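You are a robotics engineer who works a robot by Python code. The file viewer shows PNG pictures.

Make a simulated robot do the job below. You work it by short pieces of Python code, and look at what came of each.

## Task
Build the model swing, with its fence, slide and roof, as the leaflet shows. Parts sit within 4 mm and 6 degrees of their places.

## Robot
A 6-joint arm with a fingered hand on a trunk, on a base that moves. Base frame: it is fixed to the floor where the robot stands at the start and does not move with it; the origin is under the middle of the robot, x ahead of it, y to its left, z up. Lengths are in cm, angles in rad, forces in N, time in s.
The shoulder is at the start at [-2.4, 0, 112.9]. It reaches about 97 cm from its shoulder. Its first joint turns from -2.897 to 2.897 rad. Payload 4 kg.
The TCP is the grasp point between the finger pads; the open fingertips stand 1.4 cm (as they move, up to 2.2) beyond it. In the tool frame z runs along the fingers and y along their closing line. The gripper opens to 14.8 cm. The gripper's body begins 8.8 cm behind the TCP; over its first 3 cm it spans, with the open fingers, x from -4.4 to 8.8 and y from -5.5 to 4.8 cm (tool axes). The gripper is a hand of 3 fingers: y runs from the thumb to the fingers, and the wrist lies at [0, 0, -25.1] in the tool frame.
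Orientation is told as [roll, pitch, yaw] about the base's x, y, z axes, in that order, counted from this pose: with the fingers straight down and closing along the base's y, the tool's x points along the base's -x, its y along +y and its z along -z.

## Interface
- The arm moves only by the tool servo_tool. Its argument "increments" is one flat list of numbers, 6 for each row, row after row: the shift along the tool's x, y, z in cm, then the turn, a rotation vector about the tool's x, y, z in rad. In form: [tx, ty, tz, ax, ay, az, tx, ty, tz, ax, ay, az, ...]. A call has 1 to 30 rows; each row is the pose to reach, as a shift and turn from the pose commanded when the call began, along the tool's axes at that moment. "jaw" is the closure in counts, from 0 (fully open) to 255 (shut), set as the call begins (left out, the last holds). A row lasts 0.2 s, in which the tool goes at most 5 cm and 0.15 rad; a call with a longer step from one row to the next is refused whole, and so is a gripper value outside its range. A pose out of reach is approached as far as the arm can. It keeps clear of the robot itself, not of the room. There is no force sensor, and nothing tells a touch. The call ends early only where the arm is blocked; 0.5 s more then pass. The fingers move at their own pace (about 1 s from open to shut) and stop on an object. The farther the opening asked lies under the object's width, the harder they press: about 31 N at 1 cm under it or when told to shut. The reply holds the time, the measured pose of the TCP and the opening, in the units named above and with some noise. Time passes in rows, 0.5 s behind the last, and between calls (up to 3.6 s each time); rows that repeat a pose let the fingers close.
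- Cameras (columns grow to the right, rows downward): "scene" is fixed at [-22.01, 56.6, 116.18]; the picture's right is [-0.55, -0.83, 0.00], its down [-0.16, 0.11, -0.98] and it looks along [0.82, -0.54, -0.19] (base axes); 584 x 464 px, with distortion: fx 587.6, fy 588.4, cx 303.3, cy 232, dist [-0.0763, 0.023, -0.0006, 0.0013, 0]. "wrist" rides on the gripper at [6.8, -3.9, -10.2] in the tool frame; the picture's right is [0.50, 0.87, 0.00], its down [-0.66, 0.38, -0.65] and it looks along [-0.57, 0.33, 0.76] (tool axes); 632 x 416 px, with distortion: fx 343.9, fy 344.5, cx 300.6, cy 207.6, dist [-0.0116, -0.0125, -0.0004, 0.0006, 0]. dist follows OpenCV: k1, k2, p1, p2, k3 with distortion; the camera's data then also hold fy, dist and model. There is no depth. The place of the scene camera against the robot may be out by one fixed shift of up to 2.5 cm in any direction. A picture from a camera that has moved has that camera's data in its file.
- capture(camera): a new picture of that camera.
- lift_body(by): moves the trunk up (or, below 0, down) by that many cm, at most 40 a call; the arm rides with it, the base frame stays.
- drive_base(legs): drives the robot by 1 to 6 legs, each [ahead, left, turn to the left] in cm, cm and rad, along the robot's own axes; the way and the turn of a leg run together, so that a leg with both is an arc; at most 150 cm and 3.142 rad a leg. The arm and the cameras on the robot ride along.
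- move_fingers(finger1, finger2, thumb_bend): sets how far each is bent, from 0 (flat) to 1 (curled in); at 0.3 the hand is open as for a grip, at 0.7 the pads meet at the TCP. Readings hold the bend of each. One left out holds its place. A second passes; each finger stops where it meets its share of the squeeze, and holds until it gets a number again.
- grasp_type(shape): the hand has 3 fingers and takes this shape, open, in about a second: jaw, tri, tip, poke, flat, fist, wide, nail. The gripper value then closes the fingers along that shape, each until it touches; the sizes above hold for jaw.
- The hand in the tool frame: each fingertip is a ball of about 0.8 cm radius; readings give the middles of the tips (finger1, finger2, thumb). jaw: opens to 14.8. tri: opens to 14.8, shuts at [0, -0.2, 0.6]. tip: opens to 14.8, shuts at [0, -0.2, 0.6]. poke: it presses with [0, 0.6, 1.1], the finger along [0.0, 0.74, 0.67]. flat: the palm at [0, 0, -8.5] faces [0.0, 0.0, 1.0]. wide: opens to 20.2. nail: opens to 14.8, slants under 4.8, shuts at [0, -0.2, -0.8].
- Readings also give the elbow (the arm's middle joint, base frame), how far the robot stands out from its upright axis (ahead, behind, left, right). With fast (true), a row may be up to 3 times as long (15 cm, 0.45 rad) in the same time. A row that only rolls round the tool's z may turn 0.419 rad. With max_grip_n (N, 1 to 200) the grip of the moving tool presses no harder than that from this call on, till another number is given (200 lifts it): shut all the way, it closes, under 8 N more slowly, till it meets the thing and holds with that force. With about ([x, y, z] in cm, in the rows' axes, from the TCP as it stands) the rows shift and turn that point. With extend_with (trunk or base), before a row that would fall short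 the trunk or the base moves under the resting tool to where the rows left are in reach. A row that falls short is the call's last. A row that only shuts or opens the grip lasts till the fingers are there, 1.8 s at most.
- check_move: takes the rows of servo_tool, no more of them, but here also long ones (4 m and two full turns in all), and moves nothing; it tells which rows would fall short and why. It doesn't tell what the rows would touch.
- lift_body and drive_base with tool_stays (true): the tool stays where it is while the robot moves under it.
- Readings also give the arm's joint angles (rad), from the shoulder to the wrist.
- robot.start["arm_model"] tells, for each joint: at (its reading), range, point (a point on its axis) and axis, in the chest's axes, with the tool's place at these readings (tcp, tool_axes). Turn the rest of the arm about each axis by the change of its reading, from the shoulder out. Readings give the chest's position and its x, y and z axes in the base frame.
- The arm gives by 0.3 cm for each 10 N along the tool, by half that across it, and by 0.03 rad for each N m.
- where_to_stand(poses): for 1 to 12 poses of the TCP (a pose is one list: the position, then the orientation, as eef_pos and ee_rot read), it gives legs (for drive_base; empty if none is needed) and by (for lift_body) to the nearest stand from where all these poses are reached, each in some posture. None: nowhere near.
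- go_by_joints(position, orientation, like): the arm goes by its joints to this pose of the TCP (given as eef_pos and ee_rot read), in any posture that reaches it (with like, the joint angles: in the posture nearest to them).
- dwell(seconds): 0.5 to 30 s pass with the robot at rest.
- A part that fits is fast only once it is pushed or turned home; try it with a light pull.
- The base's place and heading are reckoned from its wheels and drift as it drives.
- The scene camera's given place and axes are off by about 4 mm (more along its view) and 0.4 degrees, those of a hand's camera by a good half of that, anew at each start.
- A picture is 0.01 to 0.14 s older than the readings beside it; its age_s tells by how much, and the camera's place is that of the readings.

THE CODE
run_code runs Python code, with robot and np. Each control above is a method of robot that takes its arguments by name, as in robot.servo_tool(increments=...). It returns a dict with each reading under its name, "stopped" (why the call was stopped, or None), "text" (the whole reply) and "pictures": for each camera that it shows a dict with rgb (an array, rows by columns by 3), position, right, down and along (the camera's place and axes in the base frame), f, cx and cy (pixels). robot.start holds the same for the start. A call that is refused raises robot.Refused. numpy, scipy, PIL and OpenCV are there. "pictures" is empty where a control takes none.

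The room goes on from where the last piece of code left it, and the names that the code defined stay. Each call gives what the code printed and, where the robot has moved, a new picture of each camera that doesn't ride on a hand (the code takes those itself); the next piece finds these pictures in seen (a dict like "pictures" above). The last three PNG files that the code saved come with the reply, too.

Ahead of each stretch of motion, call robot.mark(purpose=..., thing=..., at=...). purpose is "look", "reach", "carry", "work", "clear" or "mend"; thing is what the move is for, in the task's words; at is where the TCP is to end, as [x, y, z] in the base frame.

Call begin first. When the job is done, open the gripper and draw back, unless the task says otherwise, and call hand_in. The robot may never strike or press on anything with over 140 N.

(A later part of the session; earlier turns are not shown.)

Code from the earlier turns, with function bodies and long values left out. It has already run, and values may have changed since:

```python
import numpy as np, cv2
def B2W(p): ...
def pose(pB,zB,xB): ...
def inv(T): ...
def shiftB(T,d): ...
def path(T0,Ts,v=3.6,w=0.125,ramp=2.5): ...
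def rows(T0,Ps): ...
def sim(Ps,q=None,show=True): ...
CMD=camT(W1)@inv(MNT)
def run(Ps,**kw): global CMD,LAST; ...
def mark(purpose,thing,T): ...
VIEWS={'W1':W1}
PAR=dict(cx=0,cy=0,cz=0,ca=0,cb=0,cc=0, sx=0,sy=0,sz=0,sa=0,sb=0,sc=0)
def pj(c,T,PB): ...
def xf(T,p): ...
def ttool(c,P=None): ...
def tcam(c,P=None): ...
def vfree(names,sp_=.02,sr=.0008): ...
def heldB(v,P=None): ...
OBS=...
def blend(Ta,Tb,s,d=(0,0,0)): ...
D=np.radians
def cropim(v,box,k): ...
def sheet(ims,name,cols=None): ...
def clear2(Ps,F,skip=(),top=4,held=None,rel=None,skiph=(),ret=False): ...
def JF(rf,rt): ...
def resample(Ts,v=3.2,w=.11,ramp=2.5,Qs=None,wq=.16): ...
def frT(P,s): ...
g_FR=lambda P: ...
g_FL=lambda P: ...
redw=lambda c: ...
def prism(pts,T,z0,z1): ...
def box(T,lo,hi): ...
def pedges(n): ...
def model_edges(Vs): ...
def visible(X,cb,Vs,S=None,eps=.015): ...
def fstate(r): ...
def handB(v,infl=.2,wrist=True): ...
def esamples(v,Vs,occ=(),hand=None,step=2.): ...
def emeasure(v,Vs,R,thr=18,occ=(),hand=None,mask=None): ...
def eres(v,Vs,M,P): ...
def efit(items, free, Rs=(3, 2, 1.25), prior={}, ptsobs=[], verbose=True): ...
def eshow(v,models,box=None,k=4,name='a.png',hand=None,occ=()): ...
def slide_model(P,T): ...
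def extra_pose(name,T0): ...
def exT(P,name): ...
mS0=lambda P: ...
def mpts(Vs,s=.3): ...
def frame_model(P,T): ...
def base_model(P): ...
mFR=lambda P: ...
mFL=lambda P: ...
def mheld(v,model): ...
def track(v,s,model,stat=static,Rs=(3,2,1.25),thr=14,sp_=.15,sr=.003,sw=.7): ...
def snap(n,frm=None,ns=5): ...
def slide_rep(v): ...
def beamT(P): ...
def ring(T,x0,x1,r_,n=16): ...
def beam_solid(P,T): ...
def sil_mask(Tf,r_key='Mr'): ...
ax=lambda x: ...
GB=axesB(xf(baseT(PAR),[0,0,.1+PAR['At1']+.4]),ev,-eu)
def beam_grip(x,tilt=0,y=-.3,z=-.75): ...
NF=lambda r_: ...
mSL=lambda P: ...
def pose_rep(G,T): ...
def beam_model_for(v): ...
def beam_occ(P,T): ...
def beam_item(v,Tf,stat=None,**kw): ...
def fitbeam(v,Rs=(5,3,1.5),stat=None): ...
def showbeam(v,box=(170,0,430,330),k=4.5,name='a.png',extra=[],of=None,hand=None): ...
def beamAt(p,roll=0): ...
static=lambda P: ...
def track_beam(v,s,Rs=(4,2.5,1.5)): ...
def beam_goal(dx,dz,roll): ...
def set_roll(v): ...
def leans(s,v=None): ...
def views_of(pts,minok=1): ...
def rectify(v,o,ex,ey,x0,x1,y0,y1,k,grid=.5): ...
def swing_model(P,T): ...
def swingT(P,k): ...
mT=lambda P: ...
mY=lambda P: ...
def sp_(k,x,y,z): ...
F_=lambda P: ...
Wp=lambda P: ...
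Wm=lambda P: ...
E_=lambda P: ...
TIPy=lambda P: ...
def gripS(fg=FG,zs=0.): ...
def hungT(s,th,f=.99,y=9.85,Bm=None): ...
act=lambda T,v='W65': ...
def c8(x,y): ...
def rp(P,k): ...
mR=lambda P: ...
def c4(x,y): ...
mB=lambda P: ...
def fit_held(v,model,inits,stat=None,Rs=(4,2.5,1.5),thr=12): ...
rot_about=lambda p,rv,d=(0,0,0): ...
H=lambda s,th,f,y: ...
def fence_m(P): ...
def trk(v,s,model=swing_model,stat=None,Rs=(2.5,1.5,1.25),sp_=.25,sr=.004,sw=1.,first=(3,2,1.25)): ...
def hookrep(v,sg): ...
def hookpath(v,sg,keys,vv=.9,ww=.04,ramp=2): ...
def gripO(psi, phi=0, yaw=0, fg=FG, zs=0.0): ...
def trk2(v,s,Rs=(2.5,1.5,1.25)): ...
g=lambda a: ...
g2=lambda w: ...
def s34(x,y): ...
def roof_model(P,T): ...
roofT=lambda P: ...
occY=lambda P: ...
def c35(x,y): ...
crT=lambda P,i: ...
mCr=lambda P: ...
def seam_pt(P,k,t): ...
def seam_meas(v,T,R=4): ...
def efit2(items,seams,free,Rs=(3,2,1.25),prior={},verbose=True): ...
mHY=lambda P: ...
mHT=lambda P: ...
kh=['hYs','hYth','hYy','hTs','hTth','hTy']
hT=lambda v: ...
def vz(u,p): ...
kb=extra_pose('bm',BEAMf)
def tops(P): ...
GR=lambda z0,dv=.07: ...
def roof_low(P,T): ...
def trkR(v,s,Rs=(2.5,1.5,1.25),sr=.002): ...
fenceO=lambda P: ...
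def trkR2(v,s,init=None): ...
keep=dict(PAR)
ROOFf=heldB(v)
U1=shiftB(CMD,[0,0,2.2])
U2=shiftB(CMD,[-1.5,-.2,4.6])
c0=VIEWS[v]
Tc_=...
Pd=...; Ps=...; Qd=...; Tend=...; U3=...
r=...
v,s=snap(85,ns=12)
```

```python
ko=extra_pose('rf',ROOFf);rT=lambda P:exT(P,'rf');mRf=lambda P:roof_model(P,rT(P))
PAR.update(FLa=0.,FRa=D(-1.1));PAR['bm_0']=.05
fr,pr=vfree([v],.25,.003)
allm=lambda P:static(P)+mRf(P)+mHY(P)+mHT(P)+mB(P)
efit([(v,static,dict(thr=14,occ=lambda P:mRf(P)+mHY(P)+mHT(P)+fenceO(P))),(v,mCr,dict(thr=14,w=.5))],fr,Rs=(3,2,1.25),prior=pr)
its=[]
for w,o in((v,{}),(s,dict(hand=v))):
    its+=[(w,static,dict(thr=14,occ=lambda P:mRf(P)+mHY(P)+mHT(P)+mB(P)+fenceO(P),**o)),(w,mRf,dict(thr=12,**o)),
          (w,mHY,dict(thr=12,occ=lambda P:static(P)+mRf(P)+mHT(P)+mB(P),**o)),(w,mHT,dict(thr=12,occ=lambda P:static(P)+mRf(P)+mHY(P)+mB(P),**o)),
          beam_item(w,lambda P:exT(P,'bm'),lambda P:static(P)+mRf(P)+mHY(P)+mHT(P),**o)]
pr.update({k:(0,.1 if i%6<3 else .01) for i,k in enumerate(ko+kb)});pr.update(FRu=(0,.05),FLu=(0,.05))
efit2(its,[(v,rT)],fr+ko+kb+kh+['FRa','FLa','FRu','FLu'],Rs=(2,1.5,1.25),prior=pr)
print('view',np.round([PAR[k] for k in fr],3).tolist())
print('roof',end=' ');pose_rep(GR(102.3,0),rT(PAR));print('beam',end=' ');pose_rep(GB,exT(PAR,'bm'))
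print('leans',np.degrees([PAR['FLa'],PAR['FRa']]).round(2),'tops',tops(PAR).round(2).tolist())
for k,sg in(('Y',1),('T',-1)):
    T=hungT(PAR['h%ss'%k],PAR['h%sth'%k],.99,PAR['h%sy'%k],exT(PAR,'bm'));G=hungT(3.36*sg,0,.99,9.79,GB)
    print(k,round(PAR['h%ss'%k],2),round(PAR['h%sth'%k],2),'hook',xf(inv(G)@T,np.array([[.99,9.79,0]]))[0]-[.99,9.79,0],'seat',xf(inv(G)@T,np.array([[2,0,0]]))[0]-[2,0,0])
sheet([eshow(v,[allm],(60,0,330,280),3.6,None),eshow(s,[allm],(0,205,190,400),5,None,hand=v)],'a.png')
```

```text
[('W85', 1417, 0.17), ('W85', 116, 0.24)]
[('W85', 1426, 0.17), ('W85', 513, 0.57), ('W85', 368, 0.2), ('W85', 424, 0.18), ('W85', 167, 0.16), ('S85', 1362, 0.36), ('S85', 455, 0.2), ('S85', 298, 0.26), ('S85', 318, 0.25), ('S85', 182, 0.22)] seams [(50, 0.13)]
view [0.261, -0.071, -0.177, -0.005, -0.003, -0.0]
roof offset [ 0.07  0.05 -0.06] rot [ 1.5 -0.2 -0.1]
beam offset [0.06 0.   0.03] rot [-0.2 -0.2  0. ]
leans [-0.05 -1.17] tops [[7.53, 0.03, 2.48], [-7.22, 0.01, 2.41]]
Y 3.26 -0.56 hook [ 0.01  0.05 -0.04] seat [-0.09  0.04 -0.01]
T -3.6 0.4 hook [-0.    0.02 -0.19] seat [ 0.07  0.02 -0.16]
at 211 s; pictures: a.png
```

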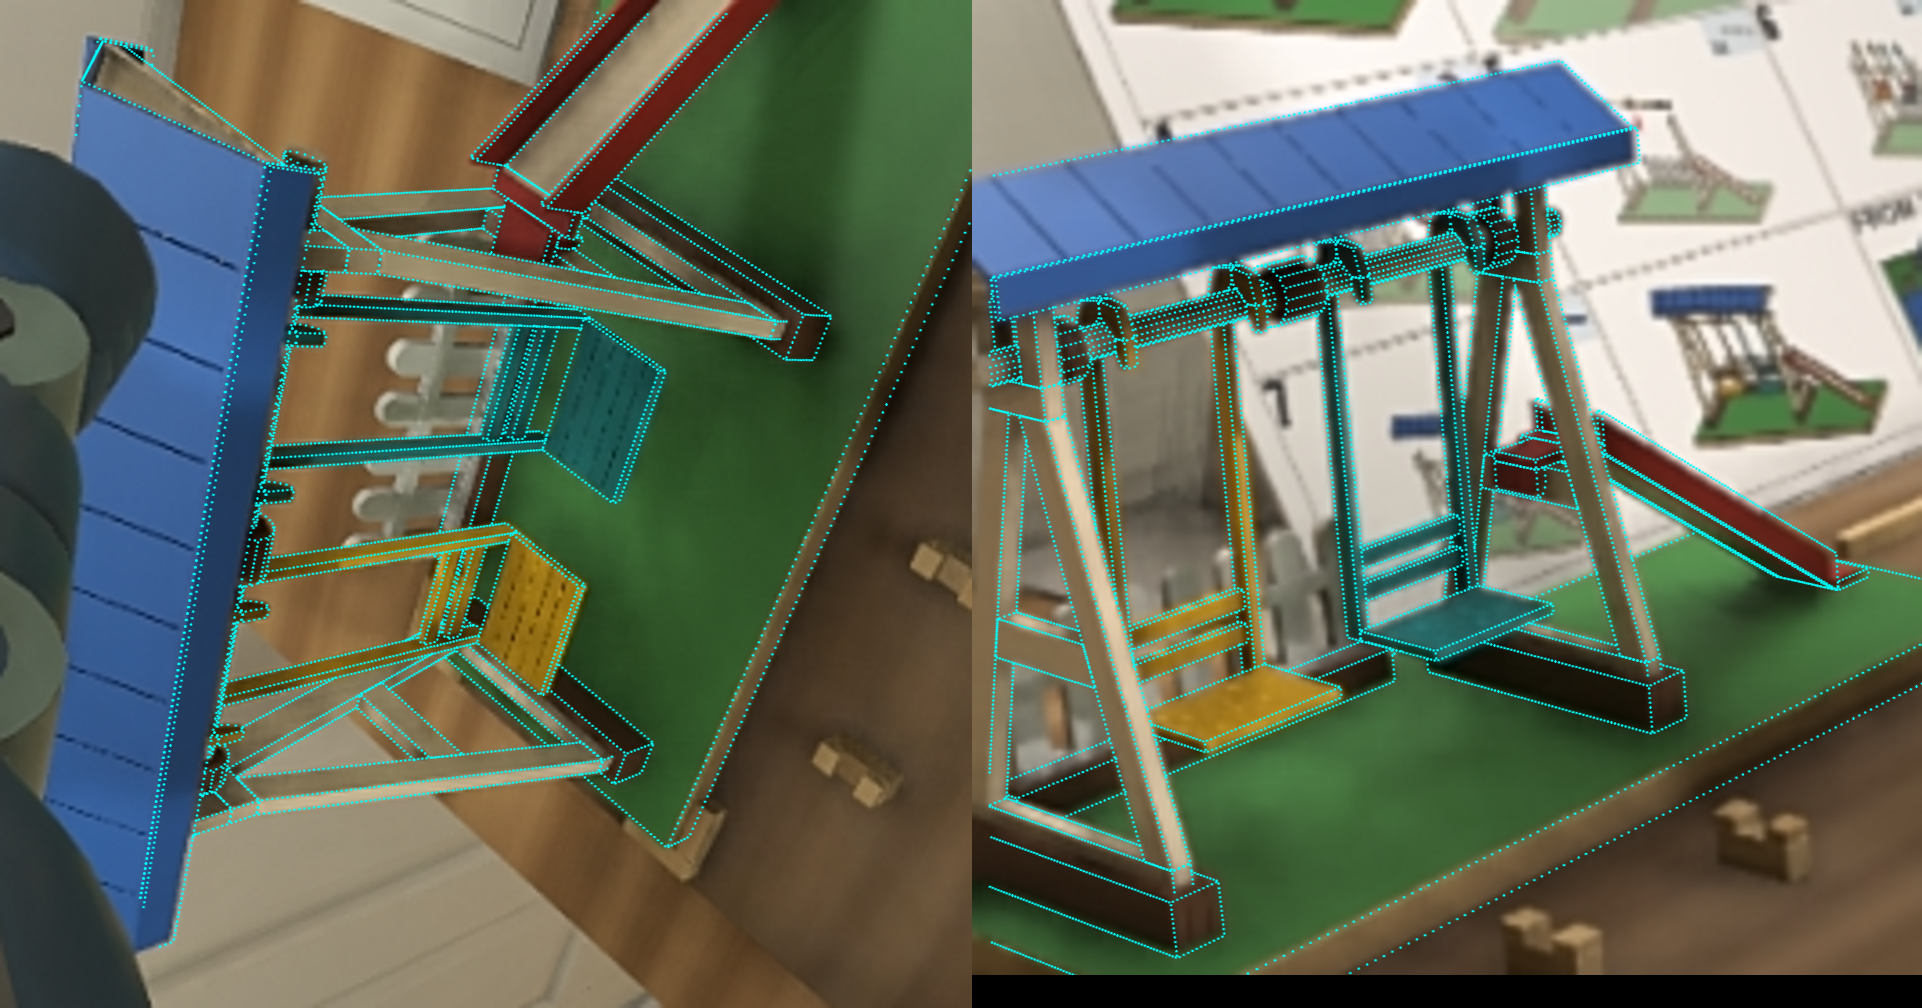

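Request:
hand_in()

```text
Handed in.
```

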